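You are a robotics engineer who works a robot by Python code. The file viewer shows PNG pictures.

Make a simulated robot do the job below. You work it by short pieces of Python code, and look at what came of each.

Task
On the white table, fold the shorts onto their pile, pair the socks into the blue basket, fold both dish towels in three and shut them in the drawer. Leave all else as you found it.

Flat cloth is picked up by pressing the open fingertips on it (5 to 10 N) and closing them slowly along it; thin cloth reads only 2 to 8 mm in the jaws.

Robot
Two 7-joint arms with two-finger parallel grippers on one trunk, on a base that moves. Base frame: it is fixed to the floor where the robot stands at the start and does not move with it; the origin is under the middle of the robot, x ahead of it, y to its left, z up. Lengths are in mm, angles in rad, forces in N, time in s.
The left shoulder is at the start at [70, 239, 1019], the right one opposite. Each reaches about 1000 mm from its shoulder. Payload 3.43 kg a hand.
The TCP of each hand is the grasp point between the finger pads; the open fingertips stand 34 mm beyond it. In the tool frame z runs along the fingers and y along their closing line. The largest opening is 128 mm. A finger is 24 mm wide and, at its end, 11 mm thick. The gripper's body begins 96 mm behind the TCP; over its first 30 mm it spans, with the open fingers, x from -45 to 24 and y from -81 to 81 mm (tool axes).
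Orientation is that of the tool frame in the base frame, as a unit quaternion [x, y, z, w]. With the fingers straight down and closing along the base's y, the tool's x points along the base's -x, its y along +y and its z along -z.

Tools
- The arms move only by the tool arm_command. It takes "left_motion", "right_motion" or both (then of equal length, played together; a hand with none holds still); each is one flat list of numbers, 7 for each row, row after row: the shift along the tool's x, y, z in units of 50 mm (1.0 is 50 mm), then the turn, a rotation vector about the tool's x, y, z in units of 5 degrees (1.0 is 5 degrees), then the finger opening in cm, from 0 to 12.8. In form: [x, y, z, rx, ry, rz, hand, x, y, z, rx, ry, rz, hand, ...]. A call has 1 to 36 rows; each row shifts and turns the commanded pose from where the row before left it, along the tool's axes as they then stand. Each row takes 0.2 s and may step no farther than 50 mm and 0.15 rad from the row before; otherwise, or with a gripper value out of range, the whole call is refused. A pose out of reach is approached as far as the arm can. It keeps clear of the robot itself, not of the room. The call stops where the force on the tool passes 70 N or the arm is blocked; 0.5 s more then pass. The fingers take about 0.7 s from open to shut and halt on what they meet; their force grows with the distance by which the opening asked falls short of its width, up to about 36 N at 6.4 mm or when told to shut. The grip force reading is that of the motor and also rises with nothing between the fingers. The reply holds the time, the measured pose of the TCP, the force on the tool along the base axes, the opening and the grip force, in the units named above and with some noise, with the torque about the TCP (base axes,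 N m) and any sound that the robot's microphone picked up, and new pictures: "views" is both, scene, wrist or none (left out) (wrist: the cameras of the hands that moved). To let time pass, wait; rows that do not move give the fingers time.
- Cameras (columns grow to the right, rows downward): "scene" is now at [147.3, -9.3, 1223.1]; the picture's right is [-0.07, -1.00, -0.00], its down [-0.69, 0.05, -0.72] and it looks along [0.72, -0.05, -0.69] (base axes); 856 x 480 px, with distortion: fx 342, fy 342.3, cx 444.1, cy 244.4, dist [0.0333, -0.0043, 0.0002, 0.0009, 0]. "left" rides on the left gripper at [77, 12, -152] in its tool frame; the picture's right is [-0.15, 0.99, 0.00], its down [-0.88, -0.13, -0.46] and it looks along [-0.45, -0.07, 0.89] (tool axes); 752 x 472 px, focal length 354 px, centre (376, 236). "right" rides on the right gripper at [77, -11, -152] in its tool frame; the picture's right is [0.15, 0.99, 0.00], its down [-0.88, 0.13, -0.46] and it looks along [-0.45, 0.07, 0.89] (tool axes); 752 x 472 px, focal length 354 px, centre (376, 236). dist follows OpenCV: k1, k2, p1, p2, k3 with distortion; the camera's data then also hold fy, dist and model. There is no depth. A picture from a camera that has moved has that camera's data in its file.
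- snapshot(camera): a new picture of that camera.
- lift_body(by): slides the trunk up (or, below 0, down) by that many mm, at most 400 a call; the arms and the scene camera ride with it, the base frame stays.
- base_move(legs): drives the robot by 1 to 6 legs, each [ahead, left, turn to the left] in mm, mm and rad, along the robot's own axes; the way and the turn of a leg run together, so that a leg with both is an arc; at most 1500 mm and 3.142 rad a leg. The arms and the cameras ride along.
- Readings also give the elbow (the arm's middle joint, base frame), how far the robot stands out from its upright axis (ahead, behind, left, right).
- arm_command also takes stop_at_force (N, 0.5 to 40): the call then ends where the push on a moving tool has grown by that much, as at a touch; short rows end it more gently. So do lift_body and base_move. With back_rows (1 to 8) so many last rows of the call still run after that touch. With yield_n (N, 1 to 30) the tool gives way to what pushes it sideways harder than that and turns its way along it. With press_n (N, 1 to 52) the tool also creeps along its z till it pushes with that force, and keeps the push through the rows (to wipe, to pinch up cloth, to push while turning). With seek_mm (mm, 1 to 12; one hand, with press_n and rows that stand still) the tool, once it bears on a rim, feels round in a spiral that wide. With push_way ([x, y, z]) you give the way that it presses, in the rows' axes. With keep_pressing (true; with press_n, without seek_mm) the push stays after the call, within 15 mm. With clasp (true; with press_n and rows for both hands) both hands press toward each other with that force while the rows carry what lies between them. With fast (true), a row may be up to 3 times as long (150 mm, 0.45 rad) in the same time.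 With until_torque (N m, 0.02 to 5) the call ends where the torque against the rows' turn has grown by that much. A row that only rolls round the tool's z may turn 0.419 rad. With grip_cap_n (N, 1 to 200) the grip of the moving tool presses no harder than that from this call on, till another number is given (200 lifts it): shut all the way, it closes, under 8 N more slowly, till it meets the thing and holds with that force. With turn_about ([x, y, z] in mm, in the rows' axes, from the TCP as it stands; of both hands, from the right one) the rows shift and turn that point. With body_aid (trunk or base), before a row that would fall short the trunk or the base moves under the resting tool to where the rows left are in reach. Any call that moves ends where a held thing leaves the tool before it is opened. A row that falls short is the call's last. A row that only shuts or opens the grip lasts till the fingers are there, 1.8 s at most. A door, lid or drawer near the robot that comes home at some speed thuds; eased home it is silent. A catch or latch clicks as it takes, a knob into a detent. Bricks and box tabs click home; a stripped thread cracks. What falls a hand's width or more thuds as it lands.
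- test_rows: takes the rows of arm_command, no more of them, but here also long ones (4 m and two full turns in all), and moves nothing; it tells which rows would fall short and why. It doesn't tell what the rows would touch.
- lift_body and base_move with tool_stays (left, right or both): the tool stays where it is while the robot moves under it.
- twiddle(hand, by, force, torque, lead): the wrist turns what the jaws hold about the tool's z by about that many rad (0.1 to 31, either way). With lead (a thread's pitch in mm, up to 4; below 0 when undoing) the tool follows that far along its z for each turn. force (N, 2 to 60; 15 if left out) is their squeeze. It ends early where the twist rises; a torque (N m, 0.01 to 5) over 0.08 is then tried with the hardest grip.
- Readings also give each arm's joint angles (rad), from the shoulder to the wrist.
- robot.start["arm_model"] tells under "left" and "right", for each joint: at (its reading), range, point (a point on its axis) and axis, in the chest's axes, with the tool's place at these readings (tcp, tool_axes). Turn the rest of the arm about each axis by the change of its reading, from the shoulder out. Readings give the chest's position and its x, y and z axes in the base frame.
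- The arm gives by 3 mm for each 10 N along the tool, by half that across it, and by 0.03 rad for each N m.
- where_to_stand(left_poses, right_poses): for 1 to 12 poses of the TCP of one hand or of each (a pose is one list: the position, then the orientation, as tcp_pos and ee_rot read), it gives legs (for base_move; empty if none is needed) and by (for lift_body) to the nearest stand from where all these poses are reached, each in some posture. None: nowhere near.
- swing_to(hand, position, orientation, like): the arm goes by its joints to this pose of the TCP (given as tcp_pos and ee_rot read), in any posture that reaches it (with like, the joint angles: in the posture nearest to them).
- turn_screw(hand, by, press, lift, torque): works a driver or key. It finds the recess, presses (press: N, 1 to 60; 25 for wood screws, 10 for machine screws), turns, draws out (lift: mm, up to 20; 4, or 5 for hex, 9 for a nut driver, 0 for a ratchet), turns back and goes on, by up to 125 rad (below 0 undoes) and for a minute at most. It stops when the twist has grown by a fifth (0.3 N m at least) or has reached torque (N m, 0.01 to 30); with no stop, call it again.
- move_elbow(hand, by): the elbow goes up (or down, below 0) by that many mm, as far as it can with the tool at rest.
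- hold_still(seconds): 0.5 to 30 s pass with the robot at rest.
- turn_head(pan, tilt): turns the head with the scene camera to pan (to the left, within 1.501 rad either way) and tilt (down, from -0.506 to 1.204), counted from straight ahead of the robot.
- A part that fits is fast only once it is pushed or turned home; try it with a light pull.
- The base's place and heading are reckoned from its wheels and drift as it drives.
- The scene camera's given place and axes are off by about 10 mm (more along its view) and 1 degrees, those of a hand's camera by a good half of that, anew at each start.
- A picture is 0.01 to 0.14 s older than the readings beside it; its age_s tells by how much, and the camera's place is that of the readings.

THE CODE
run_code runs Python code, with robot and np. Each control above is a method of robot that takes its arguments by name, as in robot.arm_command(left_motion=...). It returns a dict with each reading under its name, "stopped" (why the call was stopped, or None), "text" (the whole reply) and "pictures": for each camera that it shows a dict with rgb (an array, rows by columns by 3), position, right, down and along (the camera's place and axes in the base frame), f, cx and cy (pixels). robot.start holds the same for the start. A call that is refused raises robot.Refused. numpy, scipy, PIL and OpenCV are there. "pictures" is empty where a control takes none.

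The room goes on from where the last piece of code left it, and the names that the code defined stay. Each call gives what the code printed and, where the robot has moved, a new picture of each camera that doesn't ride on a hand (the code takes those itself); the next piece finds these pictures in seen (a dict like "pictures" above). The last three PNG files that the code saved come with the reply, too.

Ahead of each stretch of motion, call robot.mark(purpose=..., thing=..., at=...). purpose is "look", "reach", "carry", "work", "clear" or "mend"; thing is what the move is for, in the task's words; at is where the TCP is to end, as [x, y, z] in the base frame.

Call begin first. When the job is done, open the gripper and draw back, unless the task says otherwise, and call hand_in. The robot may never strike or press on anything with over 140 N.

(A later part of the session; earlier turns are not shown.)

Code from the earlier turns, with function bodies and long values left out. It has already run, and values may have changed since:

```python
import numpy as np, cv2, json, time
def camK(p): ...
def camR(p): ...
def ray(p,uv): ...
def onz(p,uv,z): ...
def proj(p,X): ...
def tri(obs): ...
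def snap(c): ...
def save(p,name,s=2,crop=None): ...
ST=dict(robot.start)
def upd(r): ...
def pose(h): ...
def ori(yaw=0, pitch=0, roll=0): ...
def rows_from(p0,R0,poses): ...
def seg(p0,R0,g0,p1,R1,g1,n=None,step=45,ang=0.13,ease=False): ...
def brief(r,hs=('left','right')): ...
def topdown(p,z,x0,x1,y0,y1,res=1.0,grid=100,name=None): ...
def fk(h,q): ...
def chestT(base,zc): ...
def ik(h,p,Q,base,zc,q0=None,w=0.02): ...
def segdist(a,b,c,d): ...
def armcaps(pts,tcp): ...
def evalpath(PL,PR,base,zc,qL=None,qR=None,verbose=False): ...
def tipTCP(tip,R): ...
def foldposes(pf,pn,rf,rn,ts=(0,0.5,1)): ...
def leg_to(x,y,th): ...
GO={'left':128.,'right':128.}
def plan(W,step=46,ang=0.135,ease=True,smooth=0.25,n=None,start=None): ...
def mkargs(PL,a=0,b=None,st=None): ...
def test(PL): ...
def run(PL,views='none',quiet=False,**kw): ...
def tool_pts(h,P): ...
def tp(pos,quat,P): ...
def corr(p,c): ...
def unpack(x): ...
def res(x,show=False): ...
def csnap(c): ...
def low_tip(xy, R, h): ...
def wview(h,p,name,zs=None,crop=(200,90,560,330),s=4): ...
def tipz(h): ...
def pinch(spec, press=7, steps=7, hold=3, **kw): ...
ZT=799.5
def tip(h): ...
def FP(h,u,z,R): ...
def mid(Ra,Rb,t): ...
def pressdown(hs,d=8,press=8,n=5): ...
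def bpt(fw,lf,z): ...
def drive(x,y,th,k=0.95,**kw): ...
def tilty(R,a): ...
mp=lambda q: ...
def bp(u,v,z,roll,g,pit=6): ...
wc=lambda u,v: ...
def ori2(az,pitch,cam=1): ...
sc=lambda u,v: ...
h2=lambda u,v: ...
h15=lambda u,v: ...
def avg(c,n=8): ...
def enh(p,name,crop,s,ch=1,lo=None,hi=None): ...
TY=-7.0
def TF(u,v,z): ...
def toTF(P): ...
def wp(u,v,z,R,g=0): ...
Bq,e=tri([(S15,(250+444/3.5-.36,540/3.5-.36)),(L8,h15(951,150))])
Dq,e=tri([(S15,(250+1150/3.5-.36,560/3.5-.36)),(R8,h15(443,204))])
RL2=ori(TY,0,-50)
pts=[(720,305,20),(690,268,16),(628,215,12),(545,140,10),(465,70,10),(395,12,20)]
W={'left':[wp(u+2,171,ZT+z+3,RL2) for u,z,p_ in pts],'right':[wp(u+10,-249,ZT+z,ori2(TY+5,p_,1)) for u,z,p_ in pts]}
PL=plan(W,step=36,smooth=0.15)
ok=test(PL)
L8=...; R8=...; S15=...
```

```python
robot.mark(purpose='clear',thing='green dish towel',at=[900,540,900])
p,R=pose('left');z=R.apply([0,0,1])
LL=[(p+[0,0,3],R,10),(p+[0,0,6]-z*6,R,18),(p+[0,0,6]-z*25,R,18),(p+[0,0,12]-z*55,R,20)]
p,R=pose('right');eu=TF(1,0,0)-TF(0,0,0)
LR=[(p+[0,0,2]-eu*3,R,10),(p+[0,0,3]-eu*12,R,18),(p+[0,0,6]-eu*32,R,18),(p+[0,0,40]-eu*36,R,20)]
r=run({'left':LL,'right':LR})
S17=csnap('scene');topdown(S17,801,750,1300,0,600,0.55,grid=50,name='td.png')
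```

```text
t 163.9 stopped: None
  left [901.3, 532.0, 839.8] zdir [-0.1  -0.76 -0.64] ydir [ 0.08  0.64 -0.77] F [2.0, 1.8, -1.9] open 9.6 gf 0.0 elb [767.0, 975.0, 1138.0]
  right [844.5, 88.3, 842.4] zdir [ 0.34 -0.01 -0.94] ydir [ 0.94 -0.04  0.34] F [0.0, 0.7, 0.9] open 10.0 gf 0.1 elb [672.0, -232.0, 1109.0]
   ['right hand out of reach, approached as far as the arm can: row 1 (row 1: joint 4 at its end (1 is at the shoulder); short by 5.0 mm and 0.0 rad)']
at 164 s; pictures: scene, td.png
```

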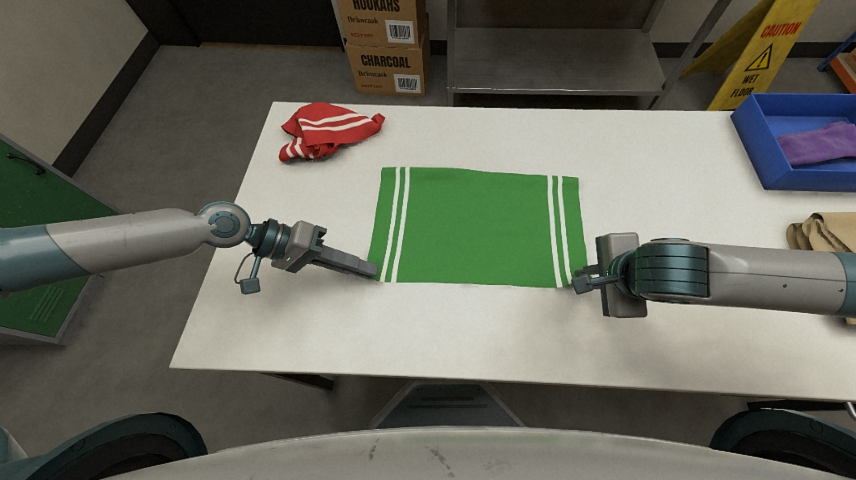

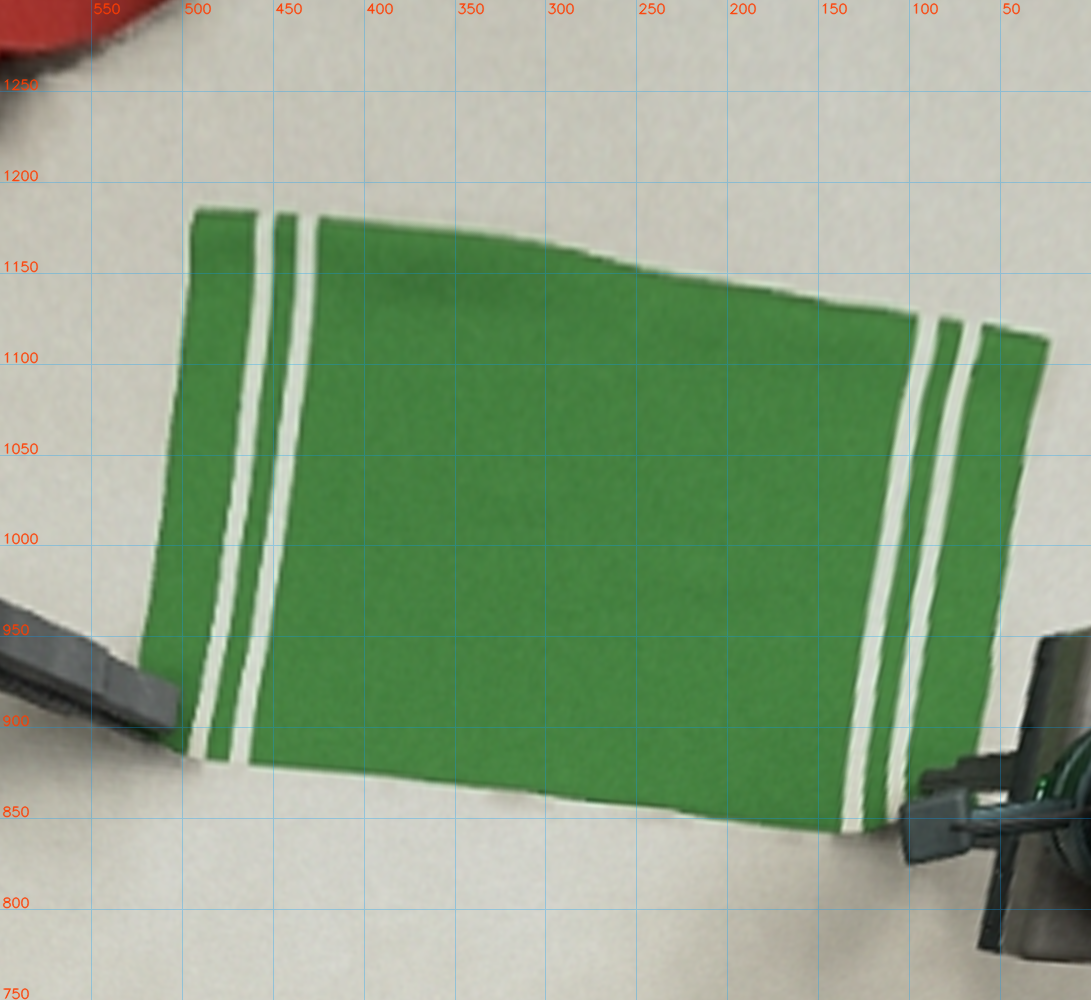

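```python
GO['left']=10;GO['right']=10
RP=ori(-8,0)
pn=np.array([889,375.]);pf=np.array([1154,338.])
p,R=pose('left');z=R.apply([0,0,1]);tr=tip('right');Rr=pose('right')[1]
Ra=ori2(TY+5,10,1)
W={'left':[(p+[0,0,4]-z*8,R,18),(p+[0,0,10]-z*45,R,20),(tipTCP([890,455,890],mid(R,RP,.55)),mid(R,RP,.55),36),(low_tip(pn,RP,45),RP,44),(low_tip(pn,RP,10),RP,44)],
   'right':[(tipTCP(tr+[-1,-2,6],ori2(TY+5,16,1)),ori2(TY+5,16,1),18),(tipTCP(tr+[2,-6,42],Ra),Ra,20),(tipTCP([1030,190,900],mid(Ra,RP,.55)),mid(Ra,RP,.55),36),(low_tip(pf,RP,45),RP,44),(low_tip(pf,RP,10),RP,44)]}
PL=plan(W,step=42,ang=0.14,smooth=0.12)
if test(PL):
    robot.mark(purpose='reach',thing='green dish towel',at=[*pf,835])
    r=run(PL)
    S17=csnap('scene');topdown(S17,801,750,1300,0,600,0.55,grid=50,name='td.png')
    wview('left',csnap('left'),'l.png',s=1.6,crop=(0,0,752,360));wview('right',csnap('right'),'r.png',s=1.6,crop=(0,0,752,360))
```

```text
test(14 rows): every row is in reach
t 167.5 stopped: None
  left [889.5, 375.2, 843.4] zdir [-0.  0. -1.] ydir [0.14 0.99 0.  ] F [0.8, 1.0, 0.2] open 44.0 gf 0.1 elb [968.0, 698.0, 1134.0]
  right [1153.3, 339.3, 842.5] zdir [-0. -0. -1.] ydir [ 0.13  0.99 -0.  ] F [0.3, 0.5, 0.6] open 44.0 gf 0.1 elb [938.0, 81.0, 1138.0]
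at 167 s; pictures: scene, td.png, l.png, r.png
```

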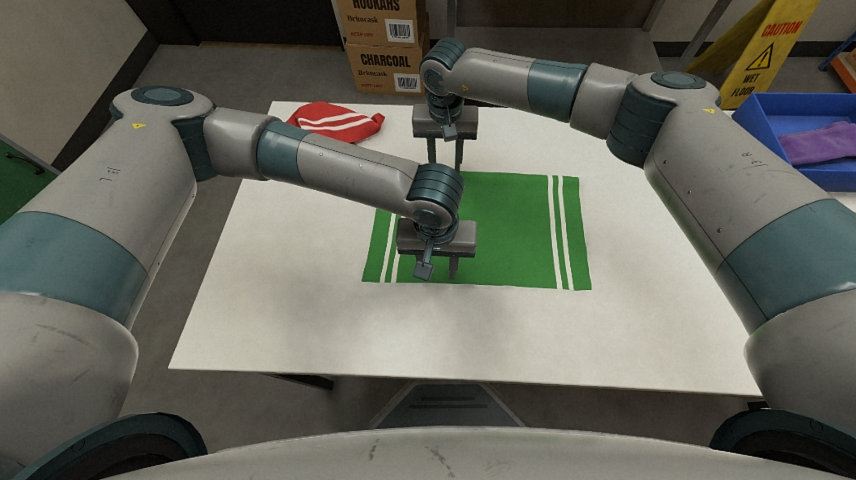

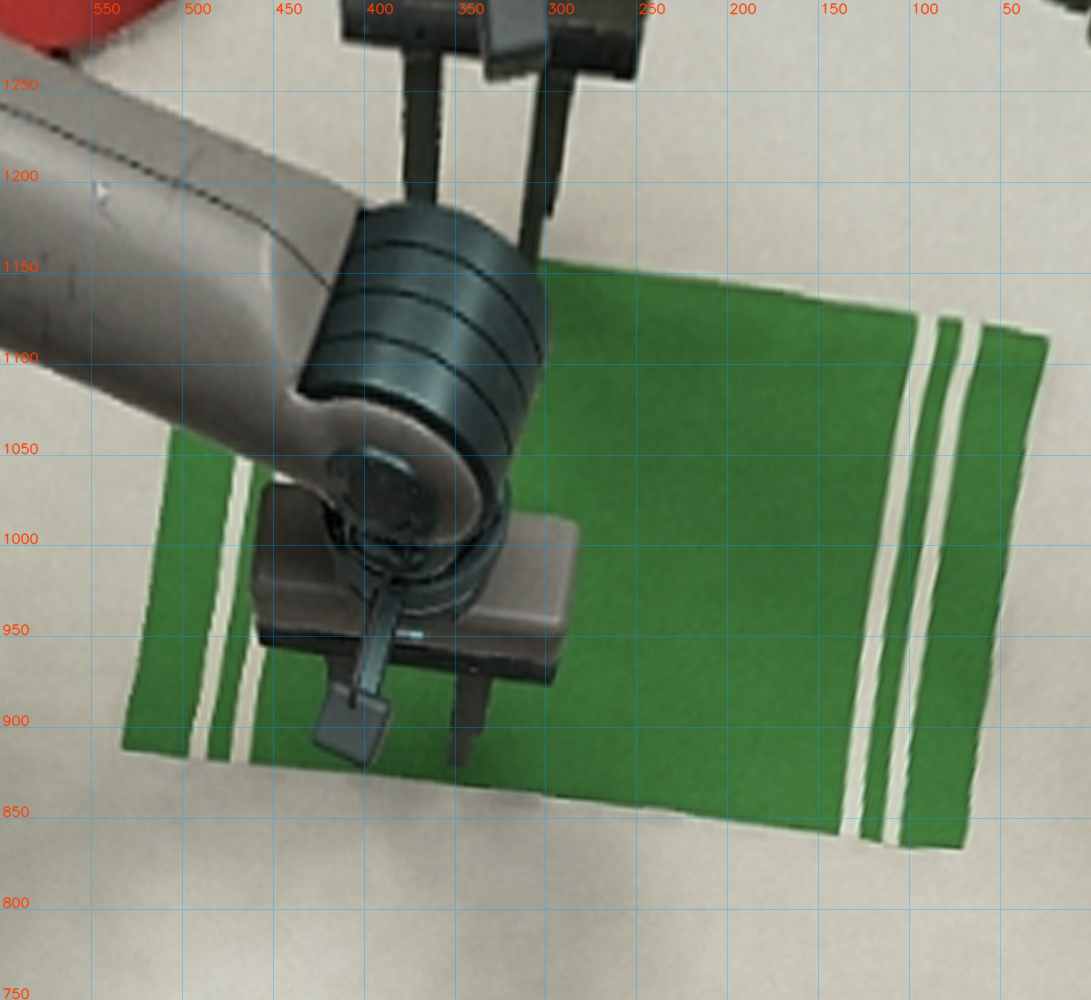

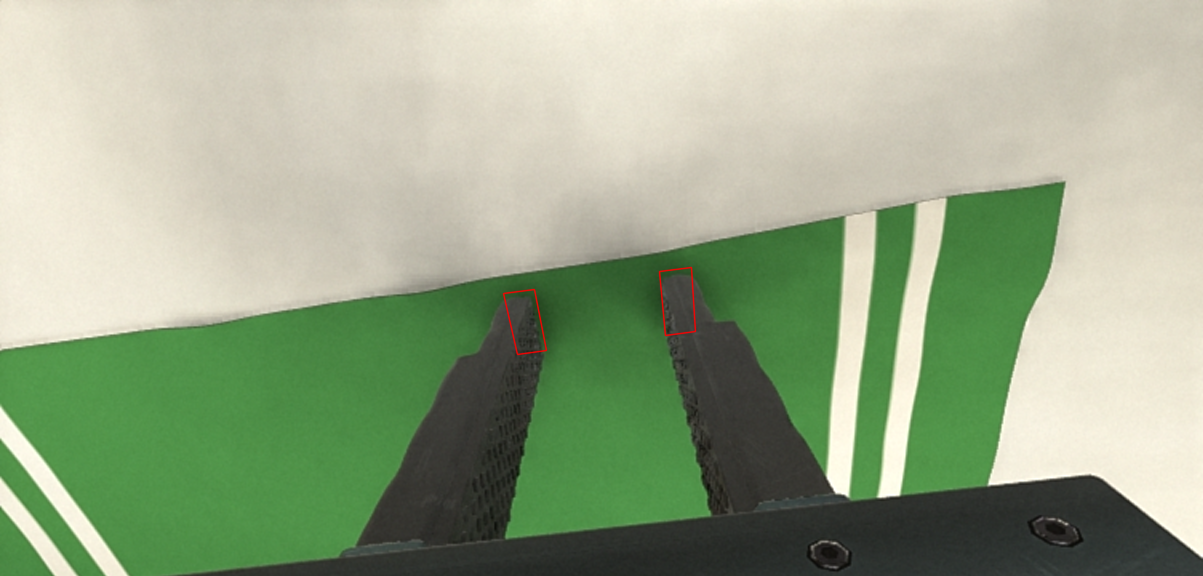

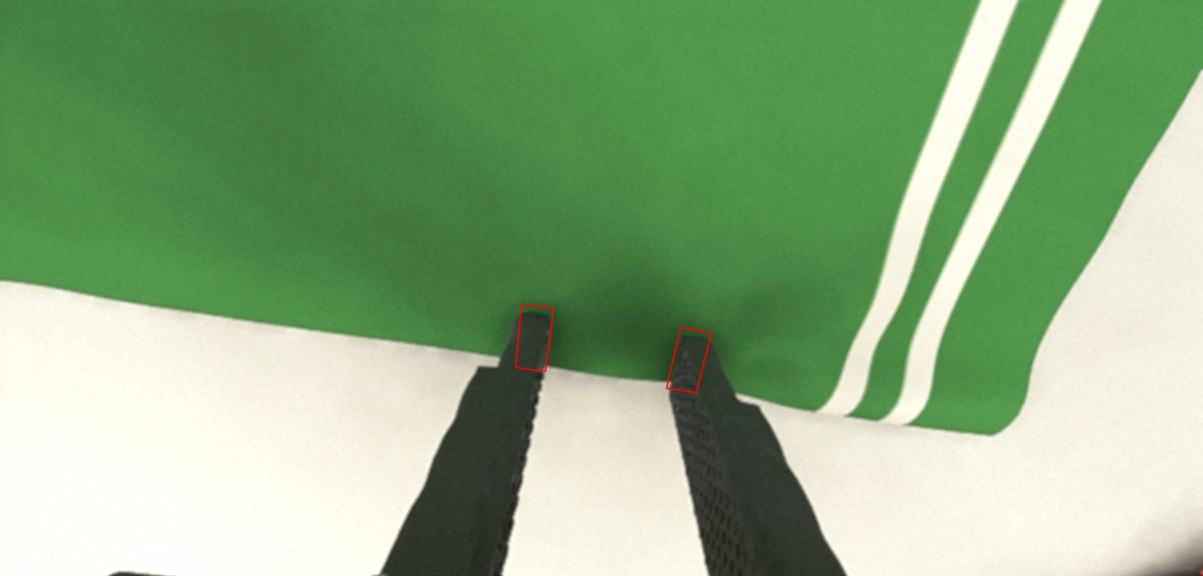

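```python
Lc=csnap('left');Rc=csnap('right')
cn=onz(Lc,(1065/1.6-.2,182/1.6-.2),801);cf=onz(Rc,(994/1.6-.2,435/1.6-.2),801)
yv=RP.apply([0,1,0]);xv=-RP.apply([1,0,0])
dl=(cn-tip('left'))@yv;dr=(cf-tip('right'))@yv;print(cn,cf,dl,dr)
PL={}
for h,off in (('left',yv*np.clip(dl-157,-6,6)),('right',yv*np.clip(dr-157,-6,6)-xv*7)):
    p,R=pose(h);off[2]=0
    PL[h]=[(p+off+[0,0,-2],RP,44),(p+off+[0,0,-6],RP,44)]+[(p+off+[0,0,-8],RP,44)]*3
r=run(PL,press_n=7);print(tipz('left'),tipz('right'))
r=pinch({'left':0,'right':0},press=7,steps=5,hold=2)
save(csnap('left'),'l.png',1.5);save(csnap('right'),'r.png',1.5)
```

```text
[888.0555888 531.5162216 801.       ] [1185.43003226  485.2247747   801.        ] 154.53572496966373 149.05408184928254
t 169.0 stopped: None
  left [888.8, 372.7, 835.4] zdir [ 0.  0. -1.] ydir [0.14 0.99 0.  ] F [-1.1, 1.8, 8.0] open 43.7 gf 0.0 elb [966.0, 696.0, 1128.0]
  right [1146.2, 334.9, 836.7] zdir [ 0.  0. -1.] ydir [0.14 0.99 0.  ] F [2.8, 0.4, 9.4] open 44.0 gf 0.3 elb [935.0, 72.0, 1134.0]
801.3541273219621 802.6560546034365
t 175.9 stopped: None
  left [888.9, 372.2, 835.5] zdir [ 0. -0. -1.] ydir [0.14 0.99 0.  ] F [-0.4, 1.0, 7.1] open 7.0 gf 3.2 elb [966.0, 696.0, 1128.0]
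  right [1145.5, 335.4, 836.9] zdir [ 0.    0.01 -1.  ] ydir [0.14 0.99 0.01] F [0.6, 0.5, 6.8] open 1.9 gf 22.6 elb [935.0, 71.0, 1134.0]
at 176 s; pictures: scene, l.png, r.png
```

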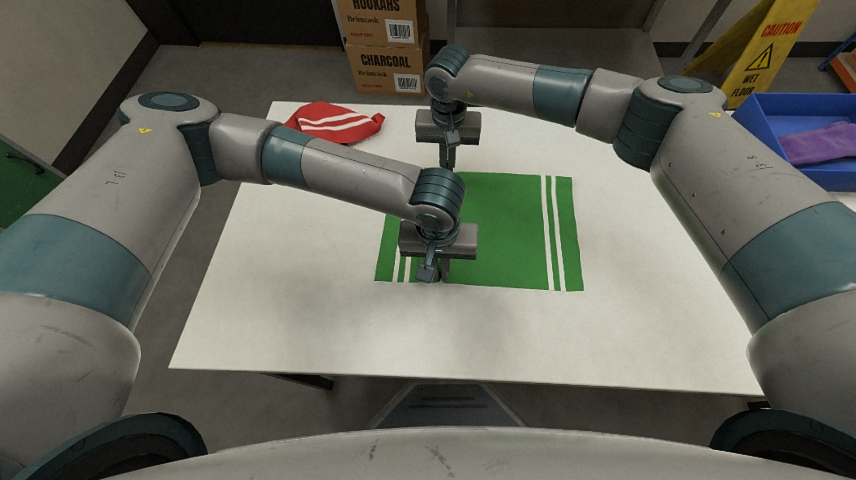

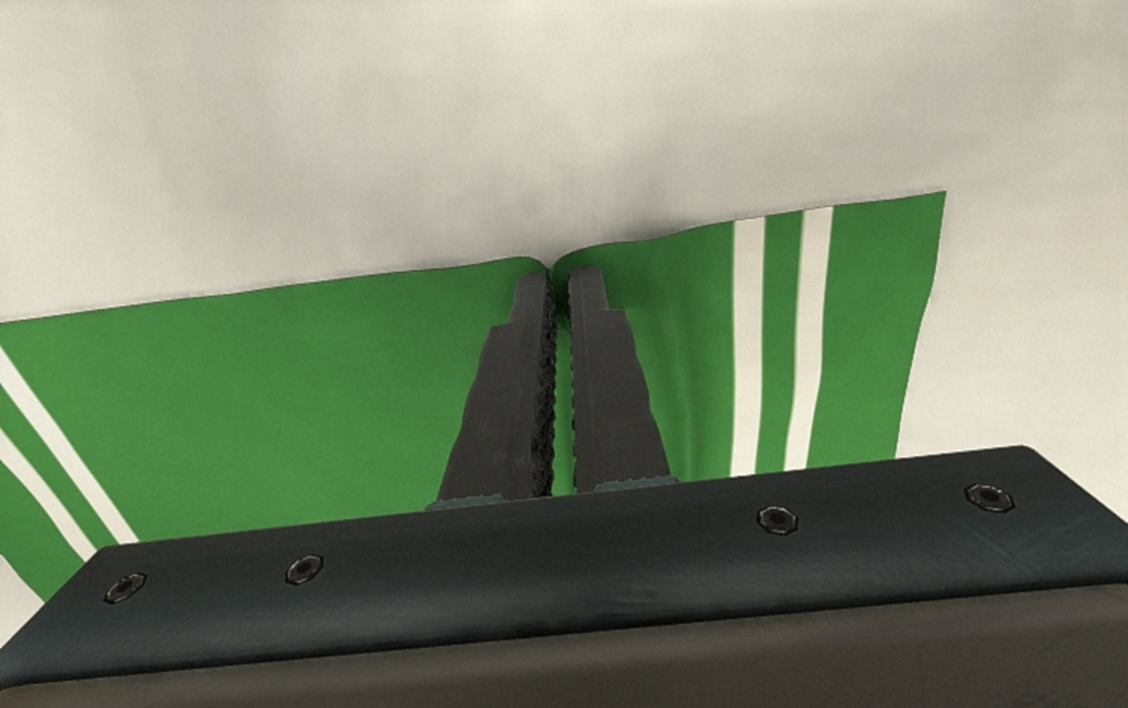

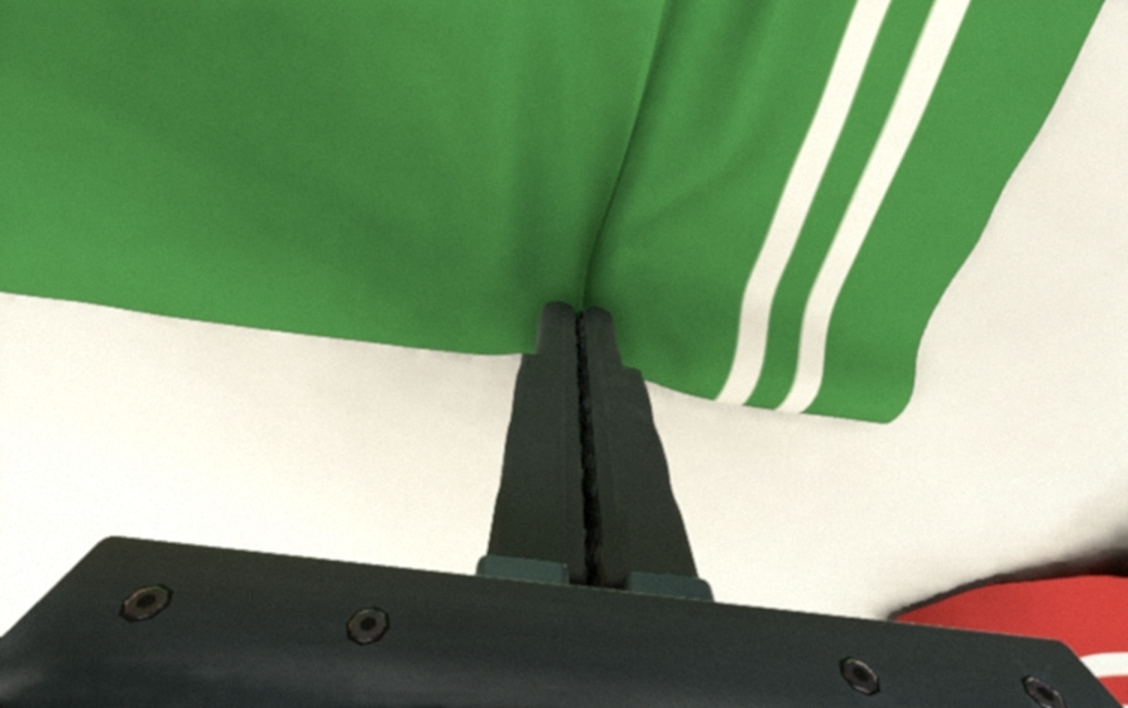

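```python
T0={h:tip(h) for h in ('left','right')}
def fp(h,dv,z,roll,g=0,R0=None):
    R=ori(-8,0,roll);q=T0[h]+yv*dv;q[2]=ZT+z;return (tipTCP(q,R),R,g)
robot.mark(purpose='work',thing='green dish towel',at=list(fp('left',25,12,-35)[0]))
W={h:[fp(h,-12,45,0),fp(h,-65,110,0),fp(h,-125,162,0)] for h in T0}
W2={h:[fp(h,-110,135,-4),fp(h,-58,86,-14),fp(h,-8,40,-26),fp(h,26,14,-35)] for h in T0}
if test(plan({h:W[h]+W2[h] for h in W})):
    r=run(plan(W,step=32,smooth=0.15))
    save(csnap('left'),'l.png',1.5);save(csnap('right'),'r.png',1.5)
```

```text
test(11 rows): right hand would fall short: row 11 (row 11: the arm would meet the robot's body; short by 10.0 mm and 0.035 rad; the last pose is in reach with the trunk moved by -50.0 mm; with body_aid the robot looks for a place from which the rows are in reach)
at 176 s; pictures: scene
```

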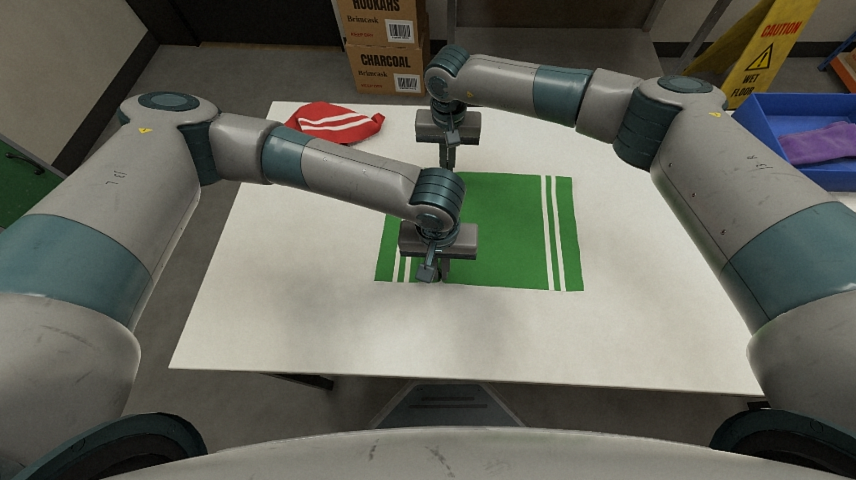

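```python
rl={'left':1.0,'right':0.8}
W={h:[fp(h,-15,45,0),fp(h,-80,110,0),fp(h,-148,162,0)] for h in T0}
W2={h:[fp(h,-135,135,-4*rl[h]),fp(h,-84,86,-14*rl[h]),fp(h,-34,40,-26*rl[h]),fp(h,0,14,-35*rl[h])] for h in T0}
if test(plan({h:W[h]+W2[h] for h in W})):
    r=run(plan(W,step=32,smooth=0.15))
    save(csnap('left'),'l.png',1.5);save(csnap('right'),'r.png',1.5)
```

```text
test(11 rows): every row is in reach
t 178.8 stopped: None
  left [867.8, 225.8, 992.2] zdir [ 0.  0. -1.] ydir [0.14 0.99 0.  ] F [0.5, 0.5, -0.7] open 2.2 gf 34.3 elb [987.0, 541.0, 1217.0]
  right [1125.3, 188.6, 992.6] zdir [-0.   -0.01 -1.  ] ydir [ 0.14  0.99 -0.01] F [0.5, 0.8, -0.9] open 1.9 gf 22.6 elb [905.0, -69.0, 1222.0]
at 179 s; pictures: scene, l.png, r.png
```

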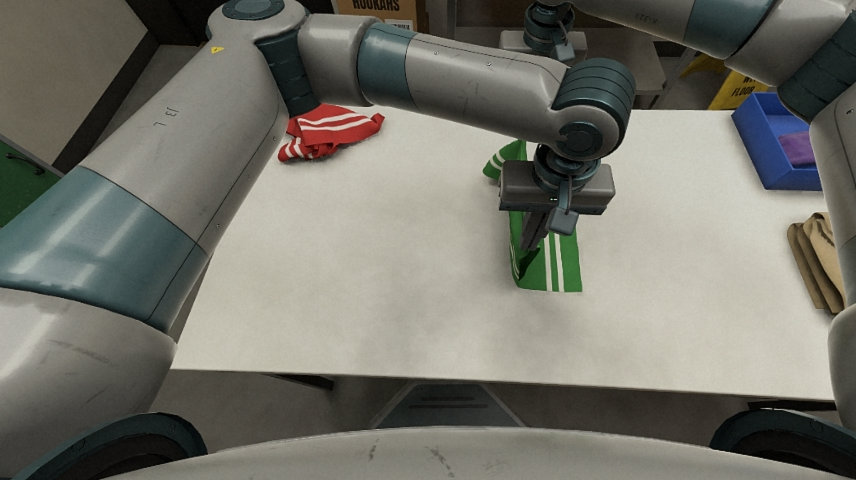

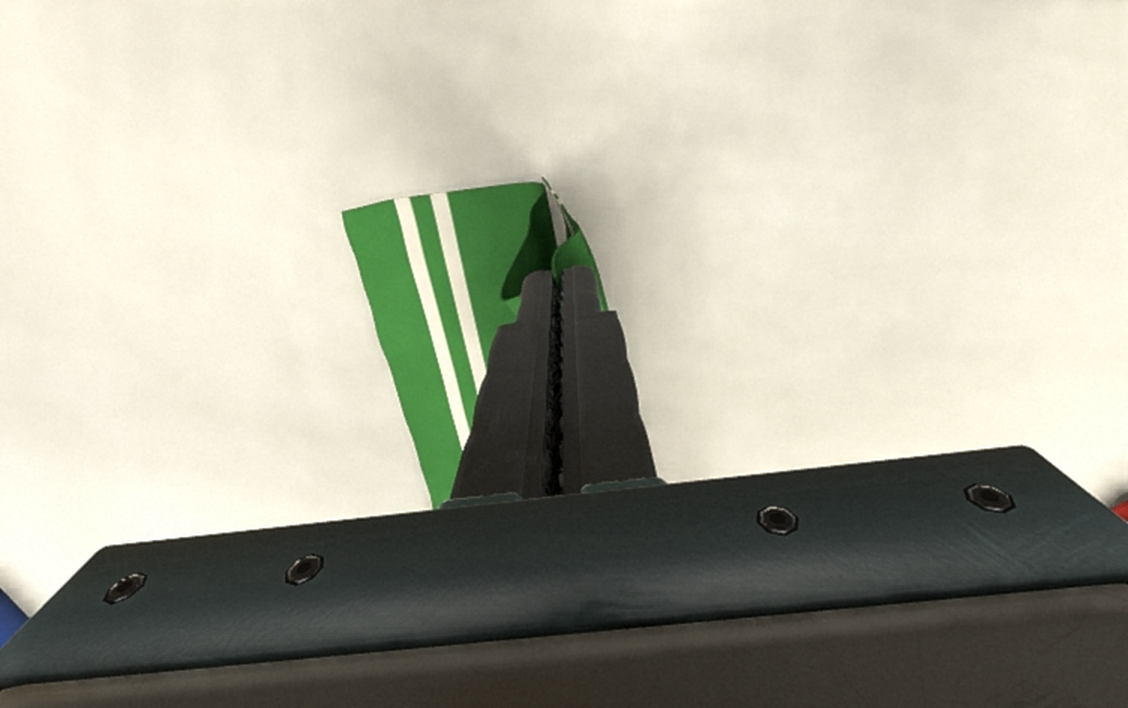

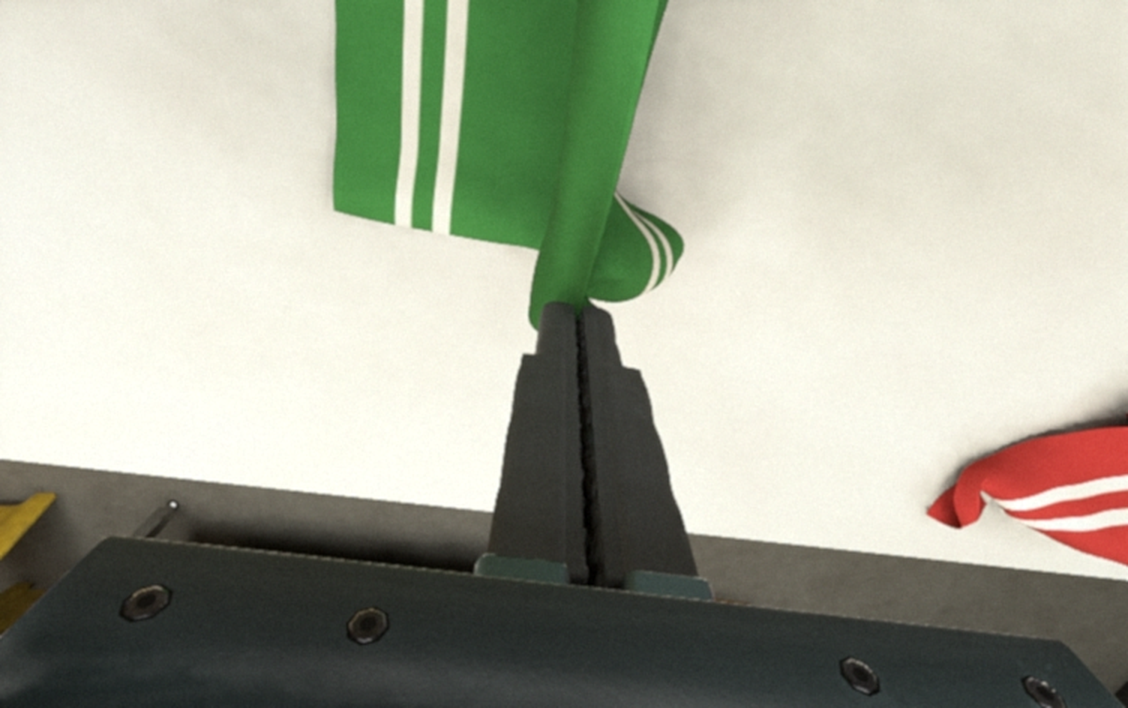

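```python
W2={h:[fp(h,-130,140,-4*rl[h]),fp(h,-76,92,-14*rl[h]),fp(h,-26,44,-26*rl[h]),fp(h,8,15,-35*rl[h])] for h in T0}
PL=plan(W2,step=22,ang=0.1,smooth=0.15)
if test(PL):
    r=run(PL)
    save(csnap('left'),'l.png',1.5);save(csnap('right'),'r.png',1.5)
    S17=csnap('scene');topdown(S17,802,750,1300,0,600,0.55,grid=50,name='td.png')
```

```text
test(12 rows): every row is in reach
t 182.9 stopped: None
  left [892.0, 399.1, 842.5] zdir [-0.08 -0.57 -0.82] ydir [ 0.12  0.81 -0.58] F [1.8, 1.4, -1.0] open 2.2 gf 34.6 elb [872.0, 865.0, 1092.0]
  right [1148.4, 360.1, 844.5] zdir [-0.06 -0.46 -0.88] ydir [ 0.12  0.87 -0.47] F [-0.5, -1.4, -0.1] open 1.9 gf 22.4 elb [937.0, 232.0, 1154.0]
at 183 s; pictures: scene, l.png, r.png, td.png
```

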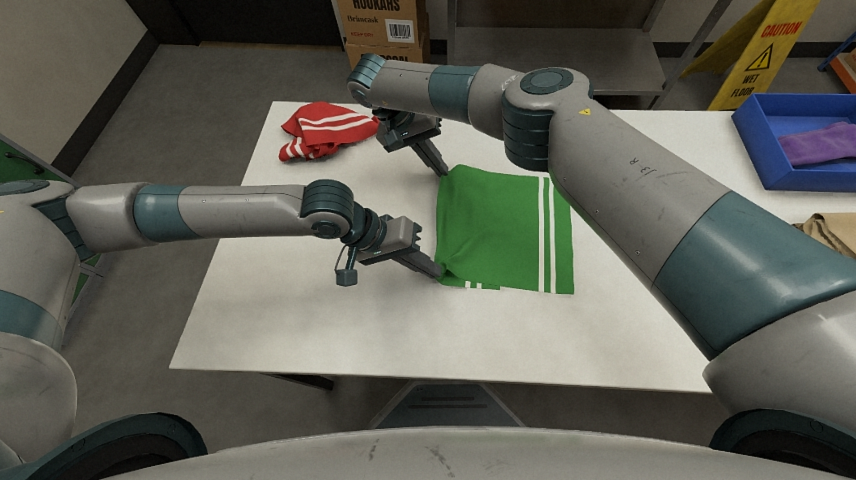

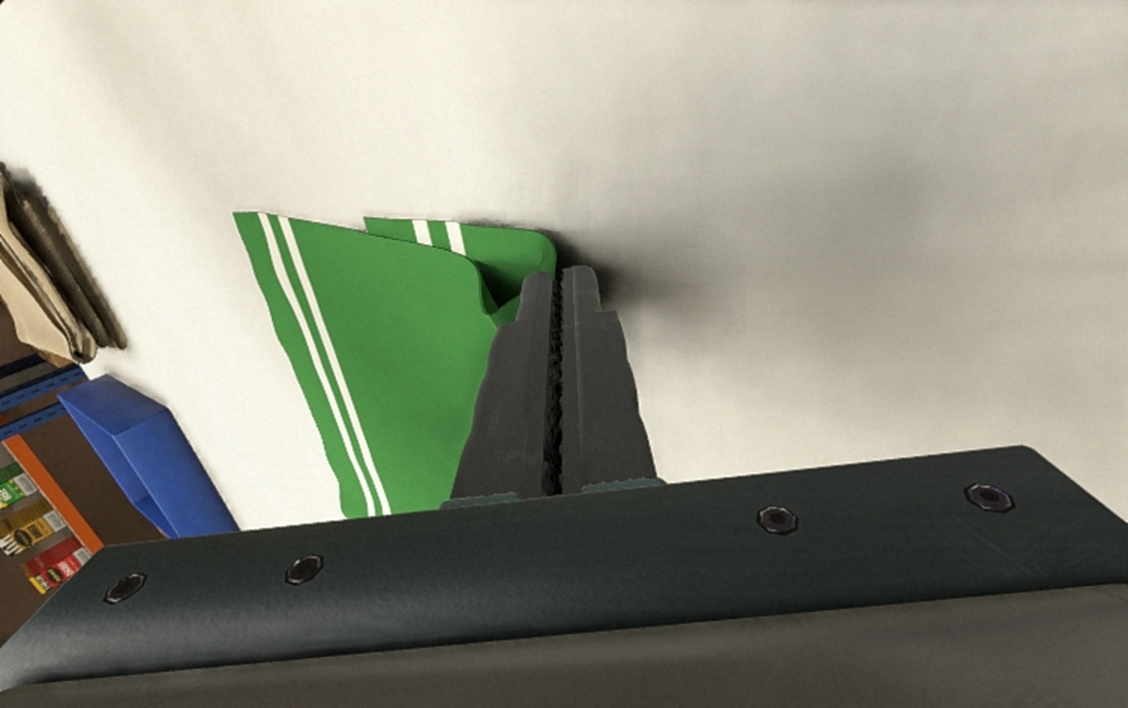

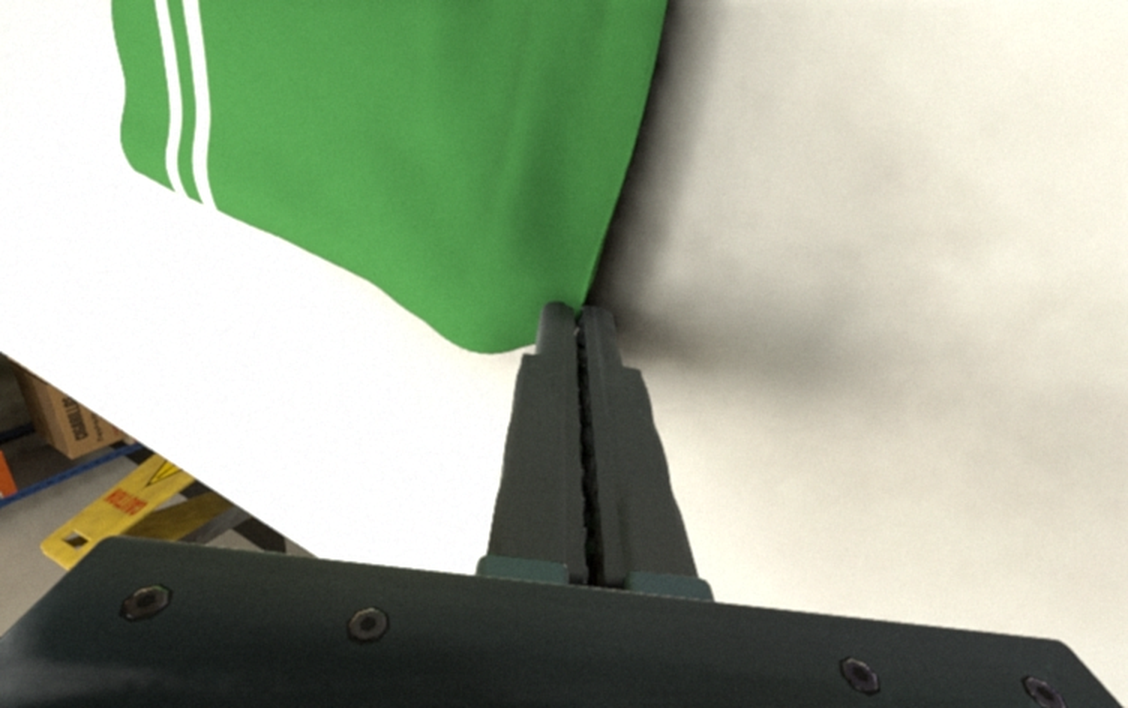

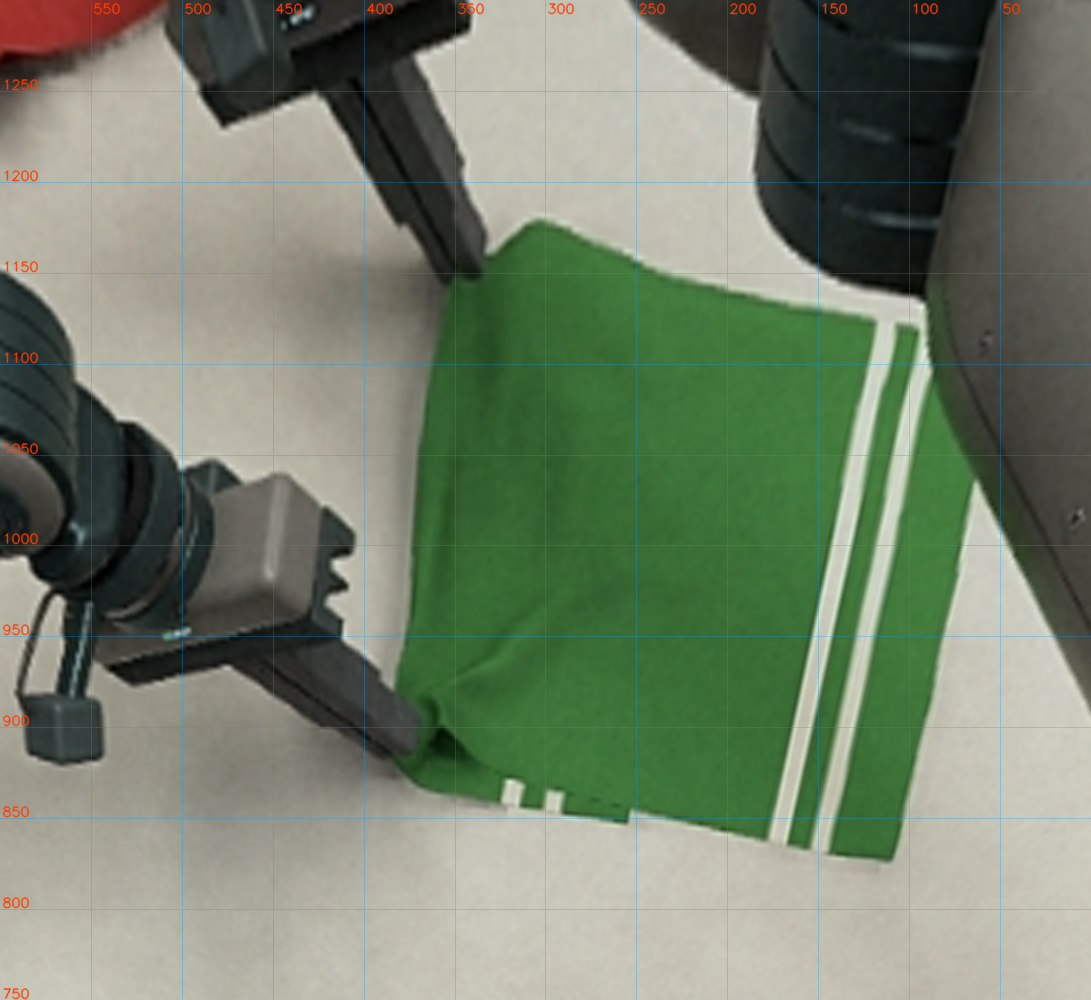

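```python
robot.mark(purpose='clear',thing='green dish towel',at=[895,430,920])
PL={}
for h in ('left','right'):
    p,R=pose(h);z=R.apply([0,0,1])
    L=[(p+[0,0,2],R,10),(p+[0,0,4]-z*3,R,18),(p+[0,0,5]-z*12,R,18)]
    t=tip(h)
    Rm=ori(-8,0,-18)
    L+=[(tipTCP(t+[0,0,5]-z*38,mid(R,Rm,.4)),mid(R,Rm,.4),20)]
    L+=seg(*L[-1],tipTCP(t+[0,0,85]+yv*10,Rm),Rm,40,n=2)
    PL[h]=L
if test(PL):
    r=run(PL)
    save(csnap('left'),'l.png',1.5);save(csnap('right'),'r.png',1.5)
    S17=csnap('scene');topdown(S17,802,750,1300,0,600,0.55,grid=50,name='td.png')
```

```text
test(6 rows): every row is in reach
t 185.6 stopped: None
  left [893.2, 399.1, 931.9] zdir [-0.04 -0.3  -0.95] ydir [ 0.13  0.94 -0.31] F [0.4, 1.2, -0.9] open 39.6 gf 0.0 elb [940.0, 806.0, 1163.0]
  right [1150.0, 364.0, 931.4] zdir [-0.04 -0.31 -0.95] ydir [ 0.14  0.94 -0.31] F [-0.3, -0.7, 0.0] open 39.6 gf 0.0 elb [957.0, 165.0, 1205.0]
at 186 s; pictures: scene, l.png, r.png, td.png
```

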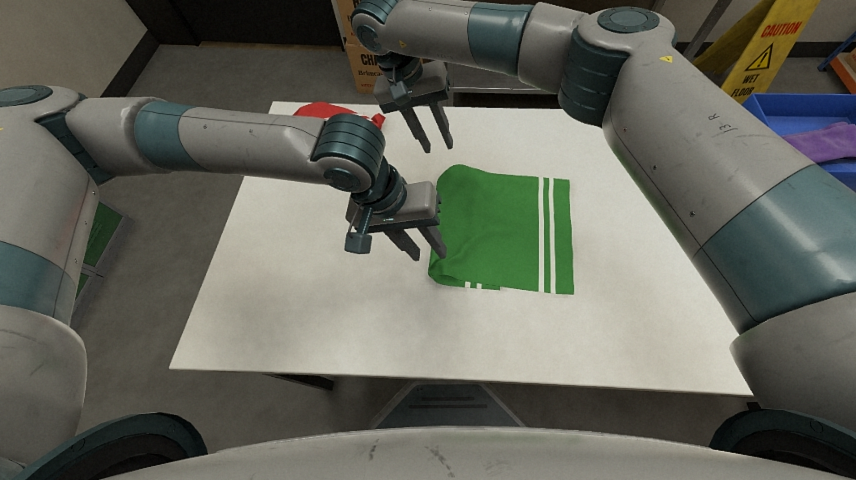

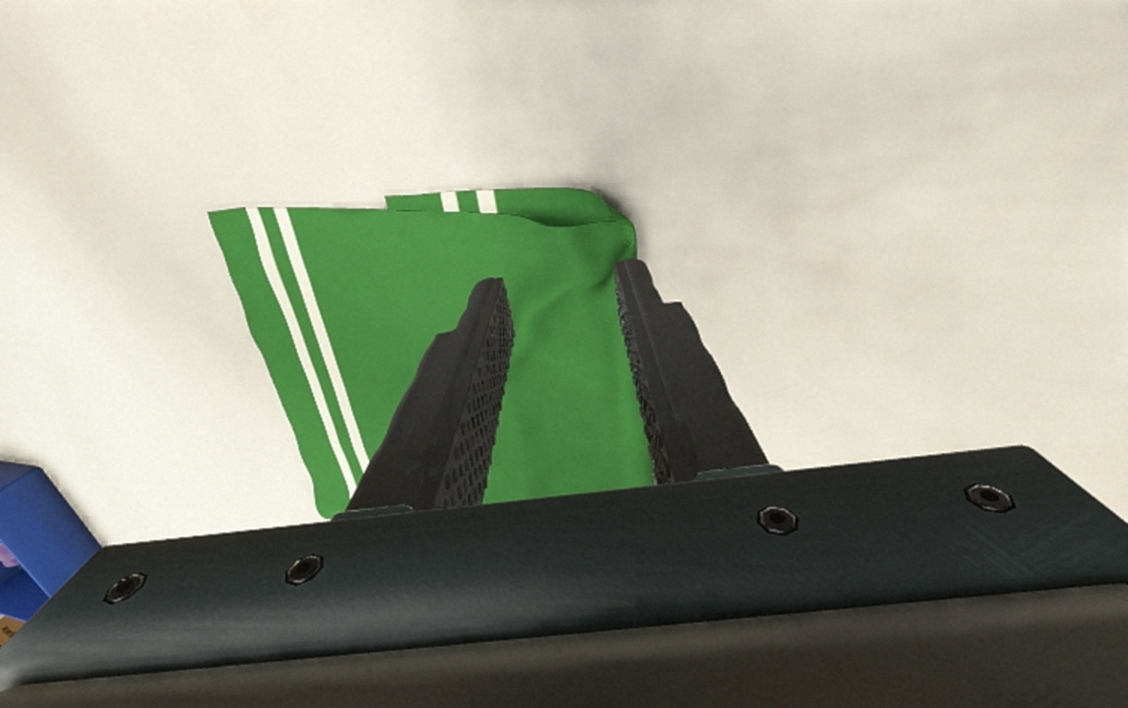

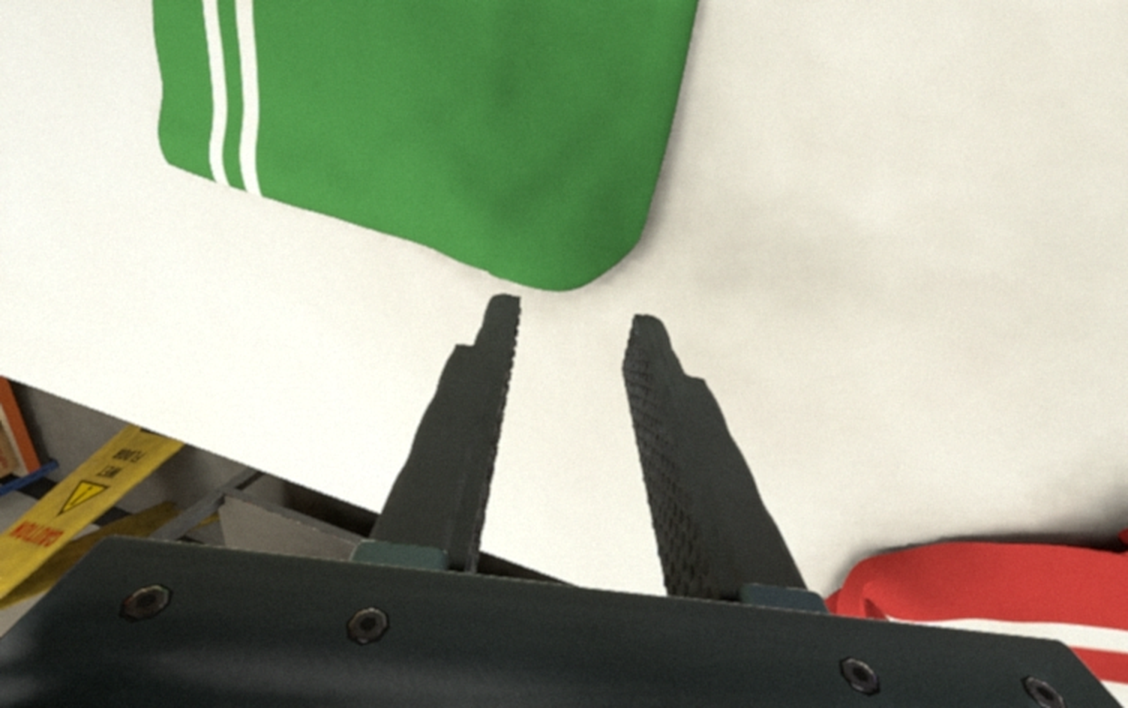

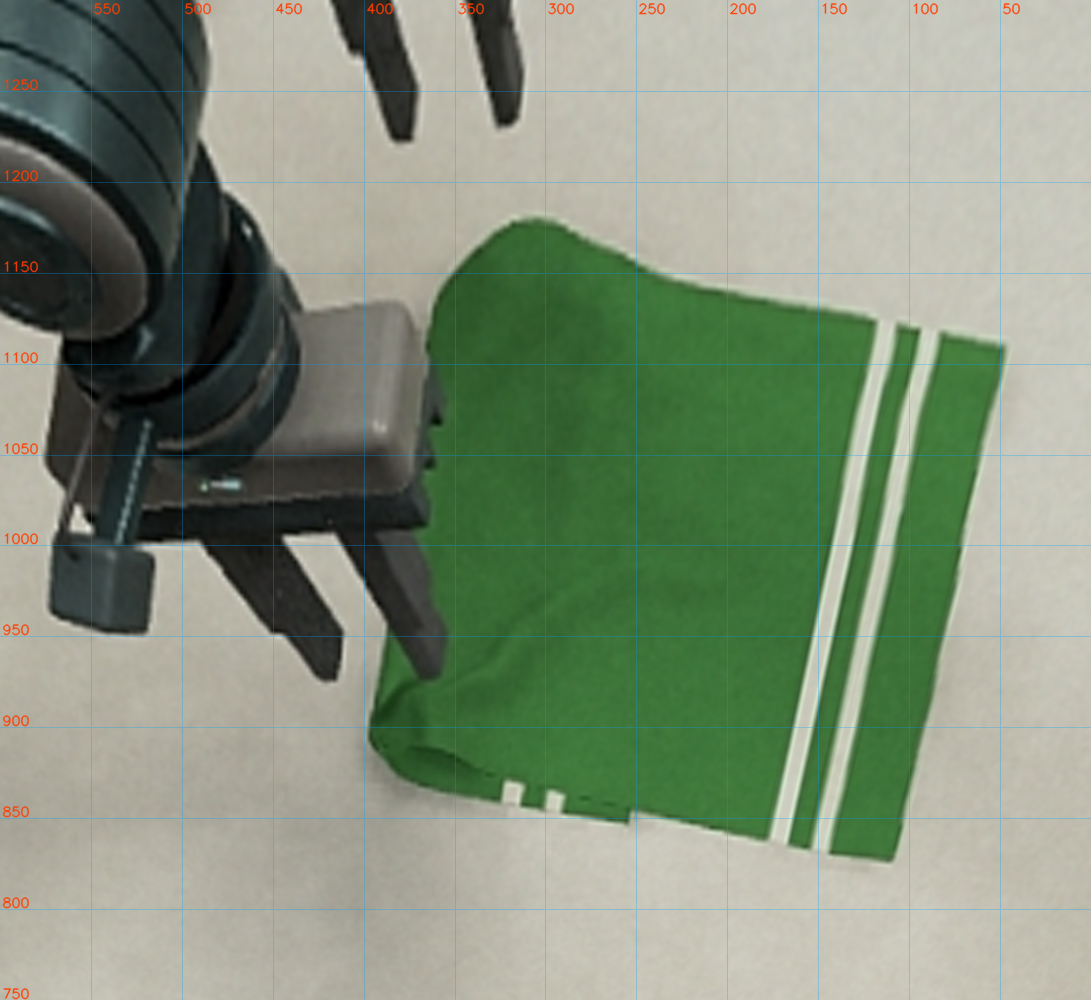

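```python
GREEN_TF=toTF(np.array([[895,397],[827,110],[1110,48],[1135,360],[847,254]]));print(GREEN_TF.round())
robot.mark(purpose='reach',thing='drawer',at=list(TF(170,-821,720)))
q=TF(-330,-600,0)
r=drive(q[0],q[1],np.radians(TY),k=0.98)
S18=csnap('scene');save(S18,'s.png')
```

```text
[[ 406.   62.]
 [ 374. -231.]
 [ 662. -258.]
 [ 649.   55.]
 [ 376.  -86.]]
t 189.5 stopped: None
  left [486.4, -176.7, 931.2] zdir [-0.06 -0.3  -0.95] ydir [ 0.18  0.93 -0.31] F [0.7, 0.6, -1.6] open 39.6 gf 0.1 elb [555.0, 226.0, 1163.0]
  right [740.5, -226.6, 930.8] zdir [-0.06 -0.3  -0.95] ydir [ 0.19  0.93 -0.31] F [-0.1, -0.7, 0.2] open 39.6 gf 0.0 elb [536.0, -415.0, 1205.0]
[73.1, -165.4, -0.129] [80.1, -165.6, 1271.1]
at 189 s; pictures: scene, s.png
```

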